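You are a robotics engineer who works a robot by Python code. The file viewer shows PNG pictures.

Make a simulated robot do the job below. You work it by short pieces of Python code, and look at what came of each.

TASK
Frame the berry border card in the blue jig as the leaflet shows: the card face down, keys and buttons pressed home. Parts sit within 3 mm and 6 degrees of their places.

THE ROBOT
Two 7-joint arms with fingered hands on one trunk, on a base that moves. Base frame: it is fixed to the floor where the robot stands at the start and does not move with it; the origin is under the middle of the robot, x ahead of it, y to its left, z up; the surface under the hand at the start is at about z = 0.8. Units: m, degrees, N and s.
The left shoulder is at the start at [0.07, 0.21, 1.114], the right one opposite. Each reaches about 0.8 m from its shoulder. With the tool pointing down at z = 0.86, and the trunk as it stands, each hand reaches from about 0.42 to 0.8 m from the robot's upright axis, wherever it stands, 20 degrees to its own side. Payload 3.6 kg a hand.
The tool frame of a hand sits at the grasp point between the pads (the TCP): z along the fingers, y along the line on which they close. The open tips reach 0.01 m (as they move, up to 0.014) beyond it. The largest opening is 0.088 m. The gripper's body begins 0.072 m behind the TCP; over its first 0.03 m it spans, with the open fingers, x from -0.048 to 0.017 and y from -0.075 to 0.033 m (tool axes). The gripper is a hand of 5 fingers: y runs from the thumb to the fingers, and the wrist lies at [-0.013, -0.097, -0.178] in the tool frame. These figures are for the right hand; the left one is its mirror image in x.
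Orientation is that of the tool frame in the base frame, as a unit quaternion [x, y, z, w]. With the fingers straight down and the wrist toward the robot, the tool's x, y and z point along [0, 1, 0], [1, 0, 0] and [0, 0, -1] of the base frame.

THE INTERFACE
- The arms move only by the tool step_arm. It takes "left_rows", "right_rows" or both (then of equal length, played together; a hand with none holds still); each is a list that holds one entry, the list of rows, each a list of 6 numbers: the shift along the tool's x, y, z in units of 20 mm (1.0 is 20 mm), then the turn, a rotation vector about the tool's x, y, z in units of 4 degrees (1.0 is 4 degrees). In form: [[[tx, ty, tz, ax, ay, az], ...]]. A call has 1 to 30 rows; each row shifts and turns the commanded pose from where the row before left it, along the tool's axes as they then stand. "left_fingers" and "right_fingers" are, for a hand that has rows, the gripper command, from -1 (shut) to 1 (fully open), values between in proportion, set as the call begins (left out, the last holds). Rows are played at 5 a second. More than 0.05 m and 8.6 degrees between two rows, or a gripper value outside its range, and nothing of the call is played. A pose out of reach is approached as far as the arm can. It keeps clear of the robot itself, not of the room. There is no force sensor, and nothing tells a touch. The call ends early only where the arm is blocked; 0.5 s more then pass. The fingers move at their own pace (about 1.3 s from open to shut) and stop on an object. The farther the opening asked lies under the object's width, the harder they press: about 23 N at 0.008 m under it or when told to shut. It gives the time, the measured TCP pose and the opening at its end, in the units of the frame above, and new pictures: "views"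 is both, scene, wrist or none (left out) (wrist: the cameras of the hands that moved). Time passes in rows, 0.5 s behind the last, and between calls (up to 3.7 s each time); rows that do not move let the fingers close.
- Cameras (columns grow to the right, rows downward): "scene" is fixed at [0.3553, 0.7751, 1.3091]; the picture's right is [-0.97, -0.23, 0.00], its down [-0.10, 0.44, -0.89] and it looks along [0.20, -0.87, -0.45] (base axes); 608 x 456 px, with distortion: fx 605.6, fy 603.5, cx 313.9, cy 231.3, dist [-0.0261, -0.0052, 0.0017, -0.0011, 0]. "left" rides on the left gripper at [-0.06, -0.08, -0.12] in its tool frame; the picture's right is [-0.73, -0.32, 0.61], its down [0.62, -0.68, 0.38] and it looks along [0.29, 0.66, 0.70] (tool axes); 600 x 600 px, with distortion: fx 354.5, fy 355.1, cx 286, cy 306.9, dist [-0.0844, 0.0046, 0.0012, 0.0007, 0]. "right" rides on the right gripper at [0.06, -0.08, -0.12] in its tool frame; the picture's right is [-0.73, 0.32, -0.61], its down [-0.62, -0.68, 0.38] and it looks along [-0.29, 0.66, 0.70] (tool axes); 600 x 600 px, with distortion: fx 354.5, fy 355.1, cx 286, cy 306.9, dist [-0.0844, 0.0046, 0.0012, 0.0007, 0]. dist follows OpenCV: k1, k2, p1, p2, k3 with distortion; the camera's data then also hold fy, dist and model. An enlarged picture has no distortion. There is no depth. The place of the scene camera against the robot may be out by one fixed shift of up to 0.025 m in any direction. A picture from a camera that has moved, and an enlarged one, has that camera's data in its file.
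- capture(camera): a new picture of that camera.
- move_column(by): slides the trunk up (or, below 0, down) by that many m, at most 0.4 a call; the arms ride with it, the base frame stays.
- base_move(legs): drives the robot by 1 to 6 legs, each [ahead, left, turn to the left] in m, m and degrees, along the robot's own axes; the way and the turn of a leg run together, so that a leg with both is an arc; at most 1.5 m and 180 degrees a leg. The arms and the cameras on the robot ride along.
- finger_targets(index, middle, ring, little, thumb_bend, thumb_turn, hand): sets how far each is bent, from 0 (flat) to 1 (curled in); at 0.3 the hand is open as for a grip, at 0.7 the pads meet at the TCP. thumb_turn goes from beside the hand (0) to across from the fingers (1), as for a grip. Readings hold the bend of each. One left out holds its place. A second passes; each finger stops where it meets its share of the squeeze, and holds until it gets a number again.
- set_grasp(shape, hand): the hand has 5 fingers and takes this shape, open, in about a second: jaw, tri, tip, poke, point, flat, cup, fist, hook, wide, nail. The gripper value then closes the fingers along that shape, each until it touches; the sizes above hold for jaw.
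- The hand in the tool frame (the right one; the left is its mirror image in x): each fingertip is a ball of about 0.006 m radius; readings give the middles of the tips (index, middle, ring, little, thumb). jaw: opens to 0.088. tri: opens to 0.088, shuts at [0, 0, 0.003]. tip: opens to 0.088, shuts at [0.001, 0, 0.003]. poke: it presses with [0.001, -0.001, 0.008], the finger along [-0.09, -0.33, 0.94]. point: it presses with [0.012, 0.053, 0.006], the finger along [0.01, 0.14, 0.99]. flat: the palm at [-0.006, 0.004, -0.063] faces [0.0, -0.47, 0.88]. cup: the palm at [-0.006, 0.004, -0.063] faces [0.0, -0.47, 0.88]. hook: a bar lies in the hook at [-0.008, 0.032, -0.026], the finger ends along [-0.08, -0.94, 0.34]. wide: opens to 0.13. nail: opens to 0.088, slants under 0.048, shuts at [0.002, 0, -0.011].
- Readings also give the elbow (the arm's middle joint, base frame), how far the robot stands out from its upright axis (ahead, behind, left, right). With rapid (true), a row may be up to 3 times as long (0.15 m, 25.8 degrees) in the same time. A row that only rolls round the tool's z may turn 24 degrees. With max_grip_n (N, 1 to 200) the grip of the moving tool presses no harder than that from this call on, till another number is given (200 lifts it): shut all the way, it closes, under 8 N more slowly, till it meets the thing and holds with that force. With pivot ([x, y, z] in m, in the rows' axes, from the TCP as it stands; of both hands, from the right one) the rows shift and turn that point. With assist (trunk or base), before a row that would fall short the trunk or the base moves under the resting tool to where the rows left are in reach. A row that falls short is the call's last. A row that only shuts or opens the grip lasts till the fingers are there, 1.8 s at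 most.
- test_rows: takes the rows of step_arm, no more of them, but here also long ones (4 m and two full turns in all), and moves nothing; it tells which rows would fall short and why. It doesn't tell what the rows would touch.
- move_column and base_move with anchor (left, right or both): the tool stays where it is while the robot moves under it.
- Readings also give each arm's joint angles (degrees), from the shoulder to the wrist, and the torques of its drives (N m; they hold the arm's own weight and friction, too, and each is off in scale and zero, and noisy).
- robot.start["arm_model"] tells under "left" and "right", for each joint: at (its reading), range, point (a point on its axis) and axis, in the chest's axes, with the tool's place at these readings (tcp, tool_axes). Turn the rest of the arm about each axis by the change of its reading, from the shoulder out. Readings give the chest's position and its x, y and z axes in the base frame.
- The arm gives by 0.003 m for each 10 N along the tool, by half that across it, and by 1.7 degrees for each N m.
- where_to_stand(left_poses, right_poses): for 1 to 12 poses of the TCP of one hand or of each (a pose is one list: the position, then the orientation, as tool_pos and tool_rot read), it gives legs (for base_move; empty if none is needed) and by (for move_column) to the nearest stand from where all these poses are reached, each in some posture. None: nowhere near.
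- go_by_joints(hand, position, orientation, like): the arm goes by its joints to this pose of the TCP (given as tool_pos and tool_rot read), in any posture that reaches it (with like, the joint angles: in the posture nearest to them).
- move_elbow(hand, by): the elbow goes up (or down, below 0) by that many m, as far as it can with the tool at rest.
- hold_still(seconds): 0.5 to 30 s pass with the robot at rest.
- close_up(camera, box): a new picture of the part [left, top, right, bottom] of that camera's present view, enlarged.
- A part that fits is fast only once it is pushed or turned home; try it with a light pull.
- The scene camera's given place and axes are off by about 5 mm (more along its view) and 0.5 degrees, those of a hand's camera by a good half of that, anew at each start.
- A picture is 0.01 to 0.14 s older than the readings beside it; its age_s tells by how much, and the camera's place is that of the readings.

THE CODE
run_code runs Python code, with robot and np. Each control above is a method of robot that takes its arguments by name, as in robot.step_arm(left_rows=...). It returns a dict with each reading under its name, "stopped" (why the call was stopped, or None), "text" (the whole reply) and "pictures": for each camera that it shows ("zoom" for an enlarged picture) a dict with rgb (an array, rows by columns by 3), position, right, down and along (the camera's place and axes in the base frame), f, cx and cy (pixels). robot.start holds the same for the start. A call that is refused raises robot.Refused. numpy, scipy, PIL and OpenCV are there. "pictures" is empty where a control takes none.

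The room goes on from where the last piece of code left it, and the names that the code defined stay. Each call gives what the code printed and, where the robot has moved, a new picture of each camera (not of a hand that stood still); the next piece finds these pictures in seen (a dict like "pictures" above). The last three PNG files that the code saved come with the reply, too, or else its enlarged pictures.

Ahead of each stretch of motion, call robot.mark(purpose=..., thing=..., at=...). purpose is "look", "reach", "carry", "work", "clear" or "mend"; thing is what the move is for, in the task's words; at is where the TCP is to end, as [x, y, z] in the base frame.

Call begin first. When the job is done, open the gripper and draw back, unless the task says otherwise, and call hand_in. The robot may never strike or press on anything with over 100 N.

Request:
begin()

```text
The code runs in /workdir/runs/start0.
clock: 0.0
left_tool_pos: [0.5364, 0.0977, 1.0791]
left_tool_rot: [0.708, 0.707, 0.0, -0.001]
left_width: 0.0876
left_shape: jaw
left_bend: [0.3, 0.3, 0.3, 0.3, 0.3, 0.97]
left_fingertips: [[-0.0047, 0.0483, 0.0016], [0.0091, 0.0499, 0.0034], [0.0231, 0.0502, 0.0], [0.0363, 0.0478, -0.0156], [0.0001, -0.05, 0.0003]]
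left_joint angles: [115.5, 37.1, -95.3, 106.1, 77.6, -80.9, 70.4]
left_joint torques: [10.35, -2.36, 6.64, -1.62, -0.84, -0.15, 0.11]
left_elbow: [0.3084, 0.3734, 1.2214]
right_tool_pos: [0.3887, -0.3901, 1.1072]
right_tool_rot: [0.707, 0.707, 0.0, -0.002]
right_width: 0.0875
right_shape: jaw
right_bend: [0.3, 0.3, 0.3, 0.3, 0.3, 0.97]
right_fingertips: [[0.005, 0.0479, 0.0021], [-0.0093, 0.0494, 0.0033], [-0.0226, 0.0501, 0.0001], [-0.036, 0.0484, -0.0157], [0.0001, -0.05, 0.0012]]
right_joint angles: [36.2, 117.8, -16.0, 122.7, 106.7, -62.0, 24.7]
right_joint torques: [3.09, 7.9, 4.59, -2.74, -0.09, 0.47, 0.01]
right_elbow: [0.0131, -0.4848, 1.2396]
trunk travel left (down, up): [-0.65, 0.29]
robot x, y, heading: [0.0024, -0.0003, -0.3]
stands out: [0.601, 0.267, 0.434, 0.561]
chest position: [0.0022, -0.0022, 1.1133]
chest axes: [[1.0, 0.0, -0.002], [0.0, 1.0, 0.0009], [0.002, -0.0009, 1.0]]
at 0 s; pictures: scene, right, left
```

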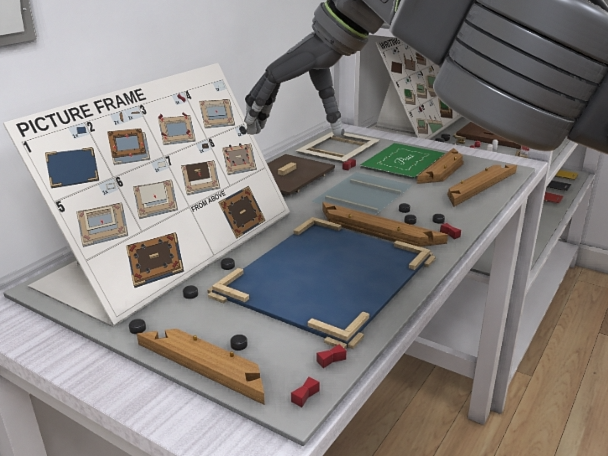

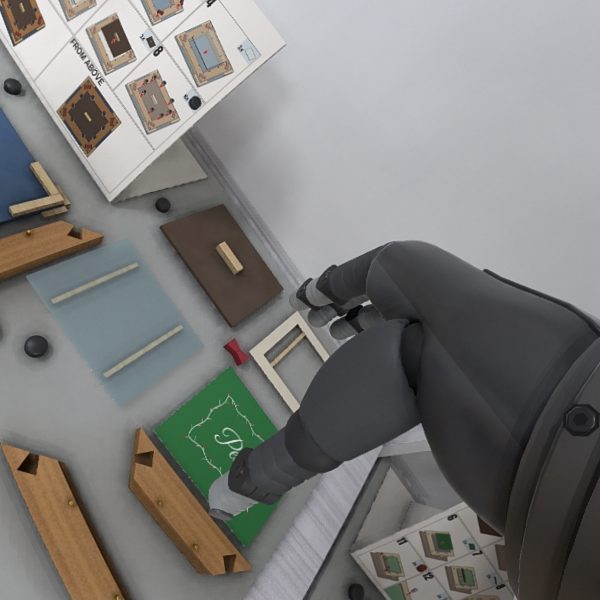

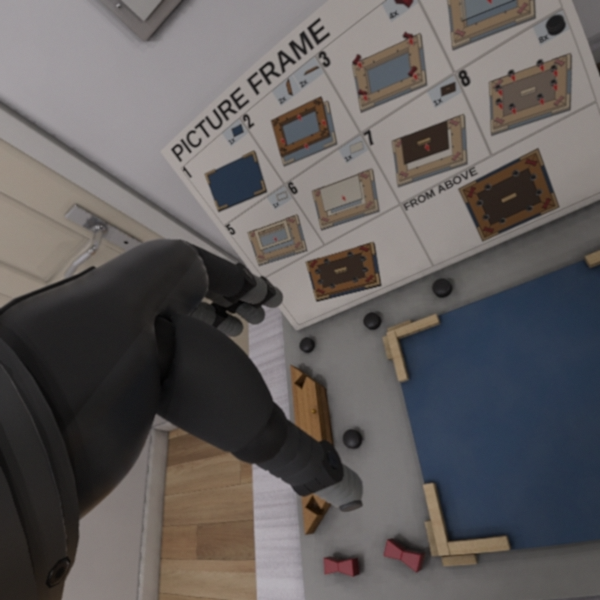

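```python
import os, json
from PIL import Image
print(robot.start.keys())
print({k:(v if k!='rgb' else v.shape) for k,v in robot.start['pictures']['scene'].items()})
print({k:(v if k!='rgb' else v.shape) for k,v in robot.start['pictures']['left'].items()})
print({k:(v if k!='rgb' else v.shape) for k,v in robot.start['pictures']['right'].items()})
print(robot.start['arm_model'])
r=robot.close_up(camera='scene', box=[0,60,300,330])
print(r['text'])
print({k:(v if k!='rgb' else v.shape) for k,v in r['pictures']['zoom'].items()})
r=robot.close_up(camera='left', box=[160,0,600,330])
r=robot.close_up(camera='right', box=[0,0,300,220])
```

```text
dict_keys(['stopped', 'text', 'clock', 'left_tool_pos', 'left_tool_rot', 'left_width', 'left_shape', 'left_bend', 'left_fingertips', 'left_joint angles', 'left_joint torques', 'left_elbow', 'right_tool_pos', 'right_tool_rot', 'right_width', 'right_shape', 'right_bend', 'right_fingertips', 'right_joint angles', 'right_joint torques', 'right_elbow', 'trunk travel left (down, up)', 'robot x, y, heading', 'stands out', 'chest position', 'chest axes', 'pictures', 'arm_model'])
{'position': array([0.3553, 0.7751, 1.3091]), 'right': array([-0.9737, -0.2278,  0.    ]), 'down': array([-0.1032,  0.4409, -0.8916]), 'along': array([ 0.2031, -0.8682, -0.4528]), 'f': 605.6, 'cx': 313.9, 'cy': 231.3, 'fy': 603.5, 'dist': array([-0.0261, -0.0052,  0.0017, -0.0011,  0.    ]), 'model': 'radial', 'age_s': 0.057, 'rgb': (456, 608, 3)}
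{'position': array([0.4574, 0.0381, 1.1975]), 'right': array([-0.3229, -0.725 , -0.6083]), 'down': array([-0.6818,  0.624 , -0.3818]), 'along': array([ 0.6564,  0.2915, -0.6958]), 'f': 354.5, 'cx': 286.0, 'cy': 306.9, 'fy': 355.1, 'dist': array([-0.0844,  0.0046,  0.0012,  0.0007,  0.    ]), 'model': 'radial', 'age_s': 0.031, 'rgb': (600, 600, 3)}
{'position': array([ 0.3077, -0.3302,  1.2274]), 'right': array([ 0.3245, -0.7263,  0.6059]), 'down': array([-0.6806, -0.6241, -0.3837]), 'along': array([ 0.6568, -0.288 , -0.6969]), 'f': 354.5, 'cx': 286.0, 'cy': 306.9, 'fy': 355.1, 'dist': array([-0.0844,  0.0046,  0.0012,  0.0007,  0.    ]), 'model': 'radial', 'age_s': 0.028, 'rgb': (600, 600, 3)}
{'left': {'at': [115.51, 37.09, -95.31, 106.08, 77.61, -80.88, 70.41], 'range': [[-66.0, 170.0], [-23.0, 147.0], [-147.0, 147.0], [2.0, 144.0], [-164.0, 164.0], [-81.0, 81.0], [-172.0, 172.0]], 'point': [[0.0678, 0.1433, 0.0002], [0.0678, 0.2113, 0.0001], [0.134, 0.2668, 0.0318], [0.3053, 0.3733, 0.1109], [0.3637, 0.2971, 0.1289], [0.4348, 0.1129, 0.1437], [0.4681, 0.1128, 0.0998]], 'axis': [[0.0, -1.0, 0.0009], [-0.4324, 0.0008, 0.9017], [-0.7192, -0.6034, -0.3444], [0.3802, 0.0731, -0.922], [-0.3595, 0.9302, -0.0745], [-0.7507, -0.3357, -0.5689], [-0.6042, 0.0008, 0.7968]], 'slides': [False, False, False, False, False, False, False], 'tcp': [0.5323, 0.1001, -0.0339], 'tool_axes': [[0.0001, 1.0, -0.0009], [1.0, -0.0001, 0.003], [0.003, -0.0009, -1.0]]}, 'right': {'at': [36.21, 117.81, -16.03, 122.69, 106.65, -61.99, 24.74], 'range': [[-66.0, 170.0], [-23.0, 147.0], [-147.0, 147.0], [2.0, 144.0], [-164.0, 164.0], [-81.0, 81.0], [-172.0, 172.0]], 'point': [[0.0678, -0.1414, 0.0004], [0.0678, -0.2093, 0.0005], [0.0424, -0.2907, 0.0351], [0.0098, -0.4843, 0.1269], [0.1034, -0.4736, 0.1522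], [0.2862, -0.4004, 0.174], [0.3194, -0.4005, 0.1302]], 'axis': [[0.0, -1.0, 0.0009], [-0.8057, -0.0005, -0.5923], [-0.2763, -0.8842, 0.3767], [-0.281, 0.4491, 0.8481], [0.9228, 0.3693, 0.1101], [0.3332, -0.9081, 0.2535], [0.6043, -0.0007, -0.7968]], 'slides': [False, False, False, False, False, False, False], 'tcp': [0.3836, -0.388, -0.0035], 'tool_axes': [[0.0002, 1.0, -0.0007], [1.0, -0.0002, 0.0031], [0.0031, -0.0007, -1.0]]}}
1.66 times; it has an f, cx and cy of its own
{'position': array([0.3553, 0.7751, 1.3091]), 'right': array([-0.9737, -0.2278,  0.    ]), 'down': array([-0.1032,  0.4409, -0.8916]), 'along': array([ 0.2031, -0.8682, -0.4528]), 'f': 1006.7, 'cx': 531.8, 'cy': 289.1, 'age_s': 0.057, 'rgb': (454, 608, 3)}
at 0 s; pictures: 002_zoom.png, 003_zoom.png, 004_zoom.png
```

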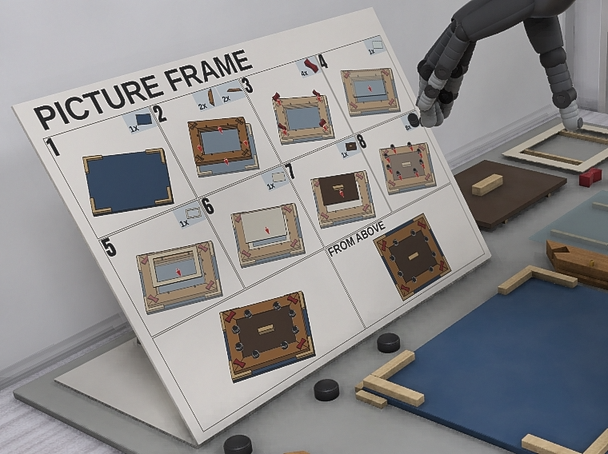

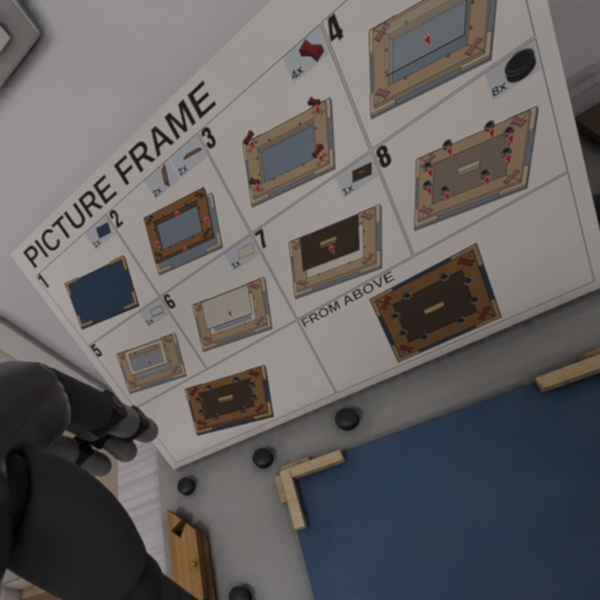

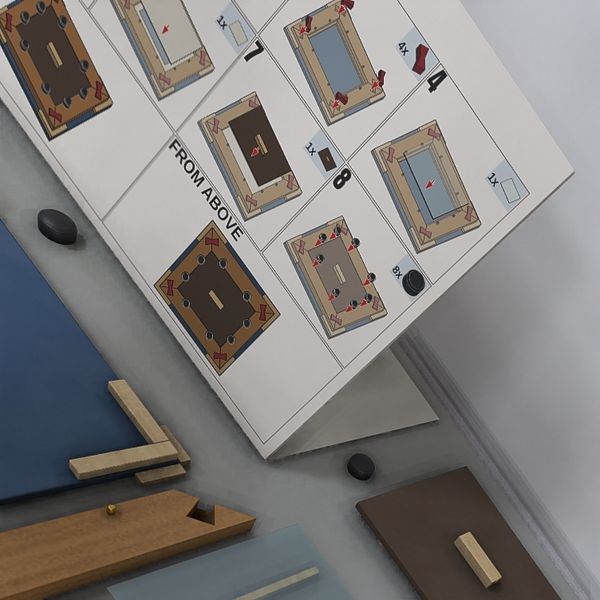

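```python
r=robot.close_up(camera='scene', box=[20,105,170,220])
r=robot.close_up(camera='scene', box=[140,80,290,195])
r=robot.close_up(camera='scene', box=[60,170,280,300])
```

```text
at 0 s; pictures: 005_zoom.png, 006_zoom.png, 007_zoom.png
```

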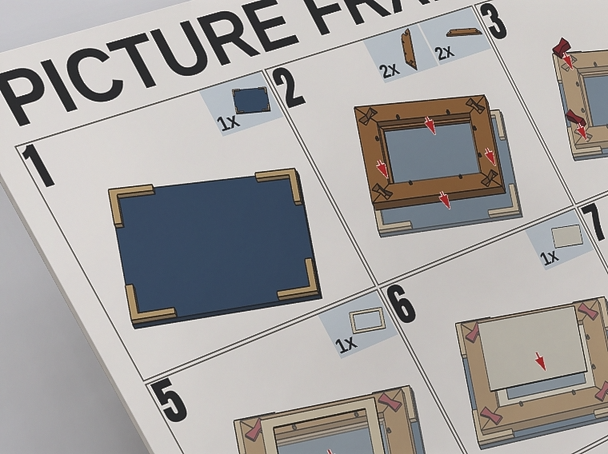

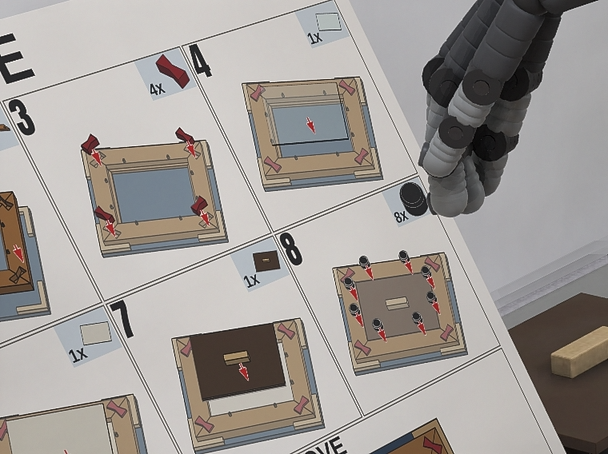

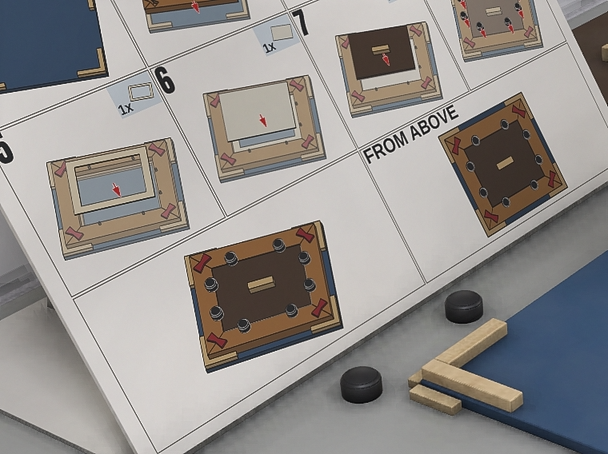

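```python
r=robot.close_up(camera='scene', box=[255,120,405,235])
r=robot.close_up(camera='scene', box=[380,130,540,250])
r=robot.close_up(camera='scene', box=[110,250,370,420])
```

```text
at 0 s; pictures: 008_zoom.png, 009_zoom.png, 010_zoom.png
```

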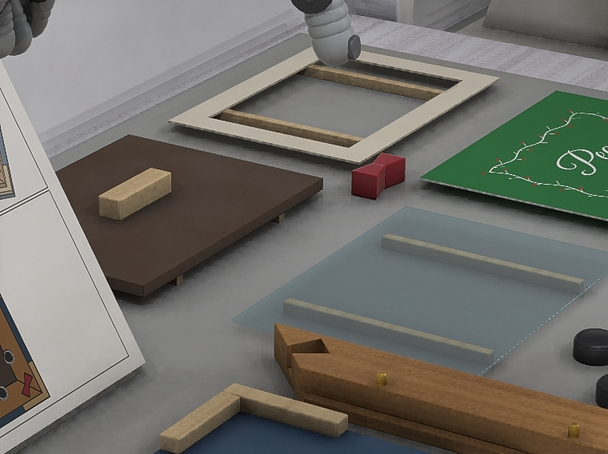

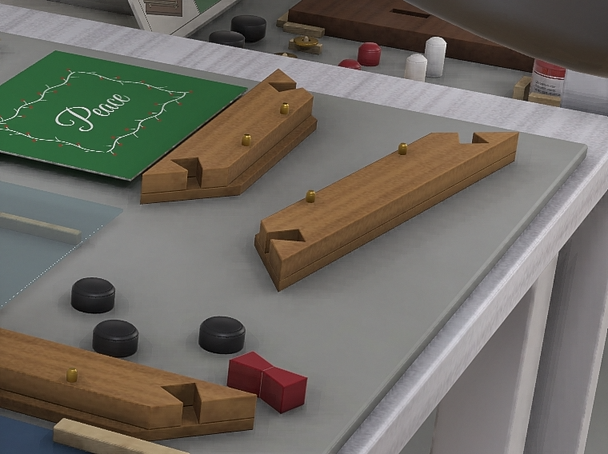

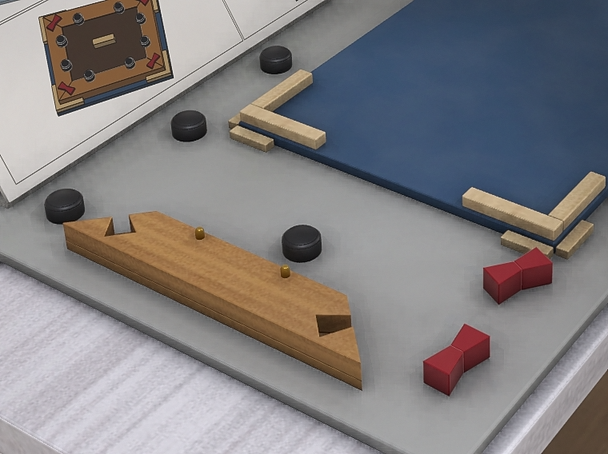

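```python
import cv2
from scipy.spatial.transform import Rotation as Rot
from scipy.optimize import least_squares
np.set_printoptions(precision=4, suppress=True, linewidth=150)
def camR(p): return np.array([p['right'],p['down'],p['along']],float)
def camK(p): return np.array([[p['f'],0,p['cx']],[0,p.get('fy',p['f']),p['cy']],[0,0,1.]])
def camD(p): return np.array(p['dist'],float) if 'dist' in p and p['dist'] is not None else np.zeros(5)
def proj(p,X):
    X=np.atleast_2d(np.array(X,float)); c=(X-np.array(p['position']))@camR(p).T
    x=c[:,0]/c[:,2]; y=c[:,1]/c[:,2]; k1,k2,p1,p2,k3=camD(p); r2=x*x+y*y
    rad=1+k1*r2+k2*r2*r2+k3*r2**3
    xd=x*rad+2*p1*x*y+p2*(r2+2*x*x); yd=y*rad+p1*(r2+2*y*y)+2*p2*x*y
    K=camK(p); uv=np.stack([K[0,0]*xd+K[0,2],K[1,1]*yd+K[1,2]],1)
    uv[(c[:,2]<=0)|(r2>3.0)]=-1e4
    return uv
def ray(p,uv):
    uv=np.array(uv,float).reshape(-1,1,2)
    n=cv2.undistortPointsIter(uv,camK(p),camD(p),None,None,(cv2.TERM_CRITERIA_COUNT|cv2.TERM_CRITERIA_EPS,50,1e-10)).reshape(-1,2)
    d=np.c_[n,np.ones(len(n))]@camR(p); return d/np.linalg.norm(d,axis=1,keepdims=True)
def onz(p,uv,z):
    d=ray(p,uv); o=np.array(p['position']); t=(z-o[2])/d[:,2]; return o+d*t[:,None]
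def tri(obs):
    A=np.zeros((3,3)); b=np.zeros(3)
    for p,uv in obs:
        d=ray(p,uv)[0]; M=np.eye(3)-np.outer(d,d); A+=M; b+=M@np.array(p['position'])
    X=np.linalg.solve(A,b)
    res=[np.linalg.norm((np.eye(3)-np.outer(ray(p,uv)[0],ray(p,uv)[0]))@(X-np.array(p['position']))) for p,uv in obs]
    return X,np.array(res)
def ortho(p,z,xr,yr,res=0.001,grid=0.05,img=None):
    # picture: up = +x, left = +y
    xs=np.arange(xr[1],xr[0],-res); ys=np.arange(yr[1],yr[0],-res)
    Xg,Yg=np.meshgrid(xs,ys,indexing='ij')
    uv=proj(p,np.c_[Xg.ravel(),Yg.ravel(),np.full(Xg.size,z)]).astype(np.float32)
    im=cv2.remap(p['rgb'] if img is None else img,uv[:,0].reshape(Xg.shape),uv[:,1].reshape(Xg.shape),cv2.INTER_CUBIC)
    im=np.ascontiguousarray(im)
    if grid:
        for x in np.arange(np.ceil(xr[0]/grid)*grid,xr[1],grid):
            r=int(round((xr[1]-x)/res)); cv2.line(im,(0,r),(8,r),(255,255,0),1); cv2.putText(im,'%.3f'%x,(9,r+4),0,0.35,(255,255,0),1)
            for y in np.arange(np.ceil(yr[0]/grid)*grid,yr[1],grid):
                c=int(round((yr[1]-y)/res)); cv2.drawMarker(im,(c,r),(255,255,0),cv2.MARKER_CROSS,5,1)
        for y in np.arange(np.ceil(yr[0]/grid)*grid,yr[1],grid):
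            c=int(round((yr[1]-y)/res)); cv2.putText(im,'%.3f'%y,(c-16,10),0,0.35,(255,255,0),1)
    return im
def save(im,name): Image.fromarray(im).save(name)
S0=robot.start['pictures']['scene']; L0=robot.start['pictures']['left']; R0=robot.start['pictures']['right']
for n,p in (('s',S0),('l',L0),('r',R0)):
    save(ortho(p,0.81,(0.25,0.95),(-0.7,0.5),0.001),'o_%s.png'%n)
```

```text
at 0 s; pictures: o_s.png, o_l.png, o_r.png
```

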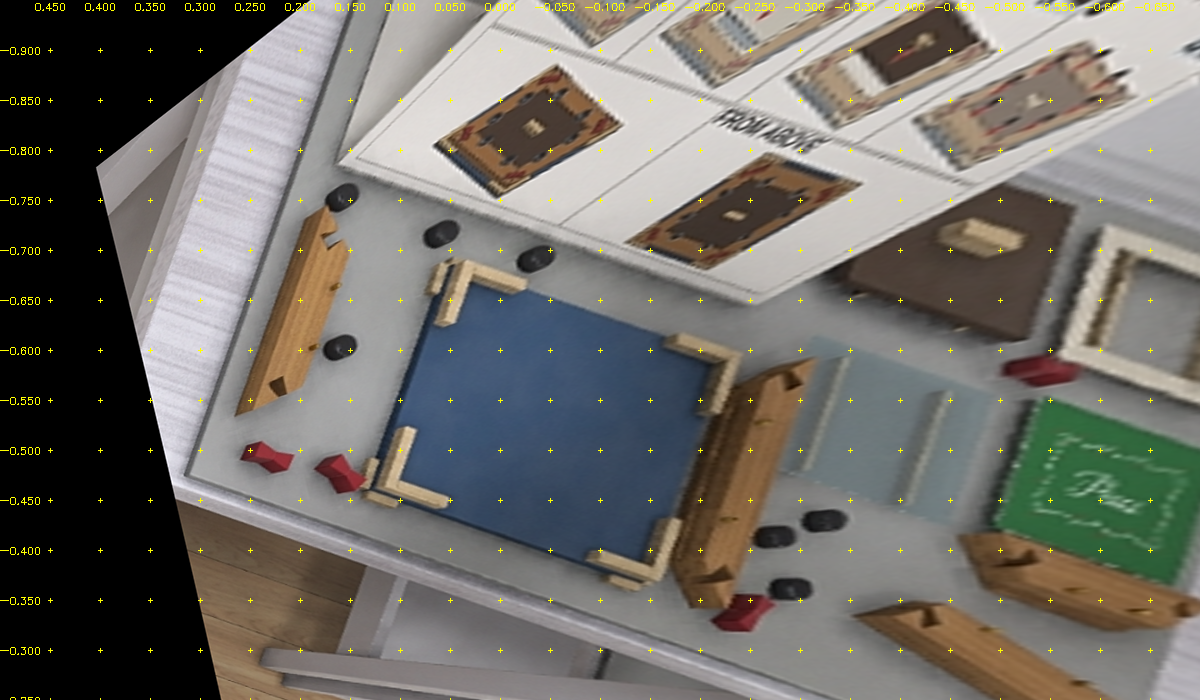

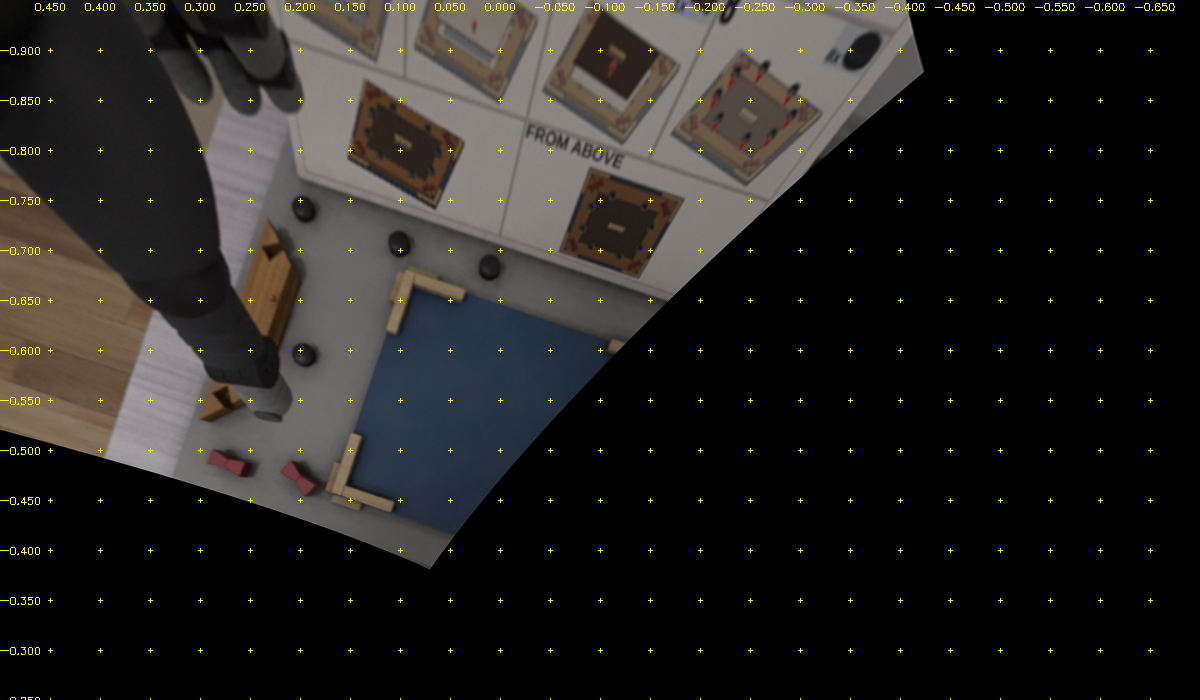

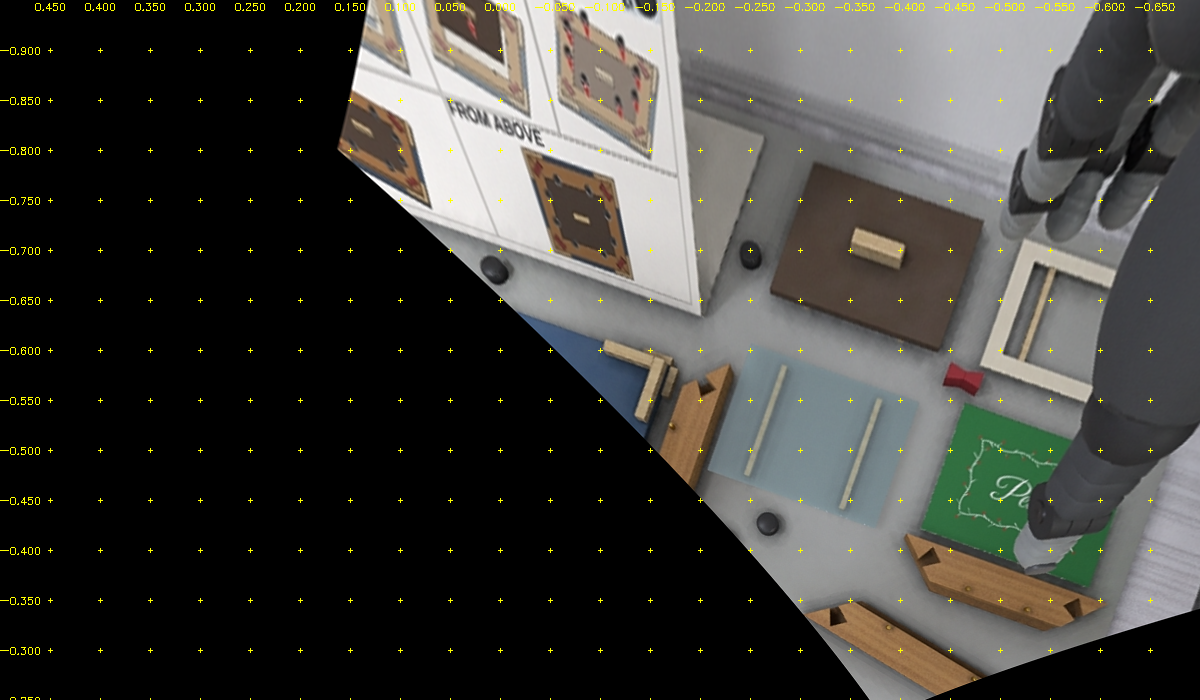

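```python
import time
def tiles(cam,W,H,n):
    out=[]
    w=W/n; h=H/n
    for i in range(n):
        for j in range(n):
            box=[max(0,int(j*w-8)),max(0,int(i*h-8)),min(W,int((j+1)*w+8)),min(H,int((i+1)*h+8))]
            out.append(robot.close_up(camera=cam,box=box)['pictures']['zoom'])
    return out
t=time.time()
TS=tiles('scene',608,456,4); TL=tiles('left',600,600,4); TR=tiles('right',600,600,4)
print(time.time()-t)
def mosaic(T,scale=4,half=None):
    # one big pinhole picture out of tiles
    p0=T[0]
    lo=np.array([1e9,1e9]);hi=-lo
    for p in T:
        h,w=p['rgb'].shape[:2]
        lo=np.minimum(lo,[(0-p['cx'])/p['f'],(0-p['cy'])/p['f']]); hi=np.maximum(hi,[(w-p['cx'])/p['f'],(h-p['cy'])/p['f']])
    f=np.median([p['f'] for p in T]); W,H=((hi-lo)*f).astype(int); cx,cy=-lo*f
    im=np.zeros((H,W,3),np.uint8)
    for p in T:
        s=f/p['f']; M=np.array([[s,0,cx-s*p['cx']],[0,s,cy-s*p['cy']]])
        w=cv2.warpAffine(p['rgb'],M,(W,H),flags=cv2.INTER_CUBIC,borderMode=cv2.BORDER_REPLICATE)
        m=cv2.warpAffine(np.ones(p['rgb'].shape[:2],np.uint8),M,(W,H),flags=cv2.INTER_NEAREST)>0
        im[m]=w[m]
    q={k:p0[k] for k in ('position','right','down','along')}; q.update(f=f,cx=cx,cy=cy,rgb=im); return q
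MS,ML,MR=mosaic(TS),mosaic(TL),mosaic(TR)
for n,m in (('s',MS),('l',ML),('r',MR)):
    print(m['rgb'].shape,m['f']); save(m['rgb'],'m_%s.png'%n)
```

```text
47.88840651512146
(1637, 2204, 3) 2139.85
(2312, 2319, 3) 1152.15
(2312, 2319, 3) 1152.15
at 0 s; pictures: none, as the robot has not moved
```

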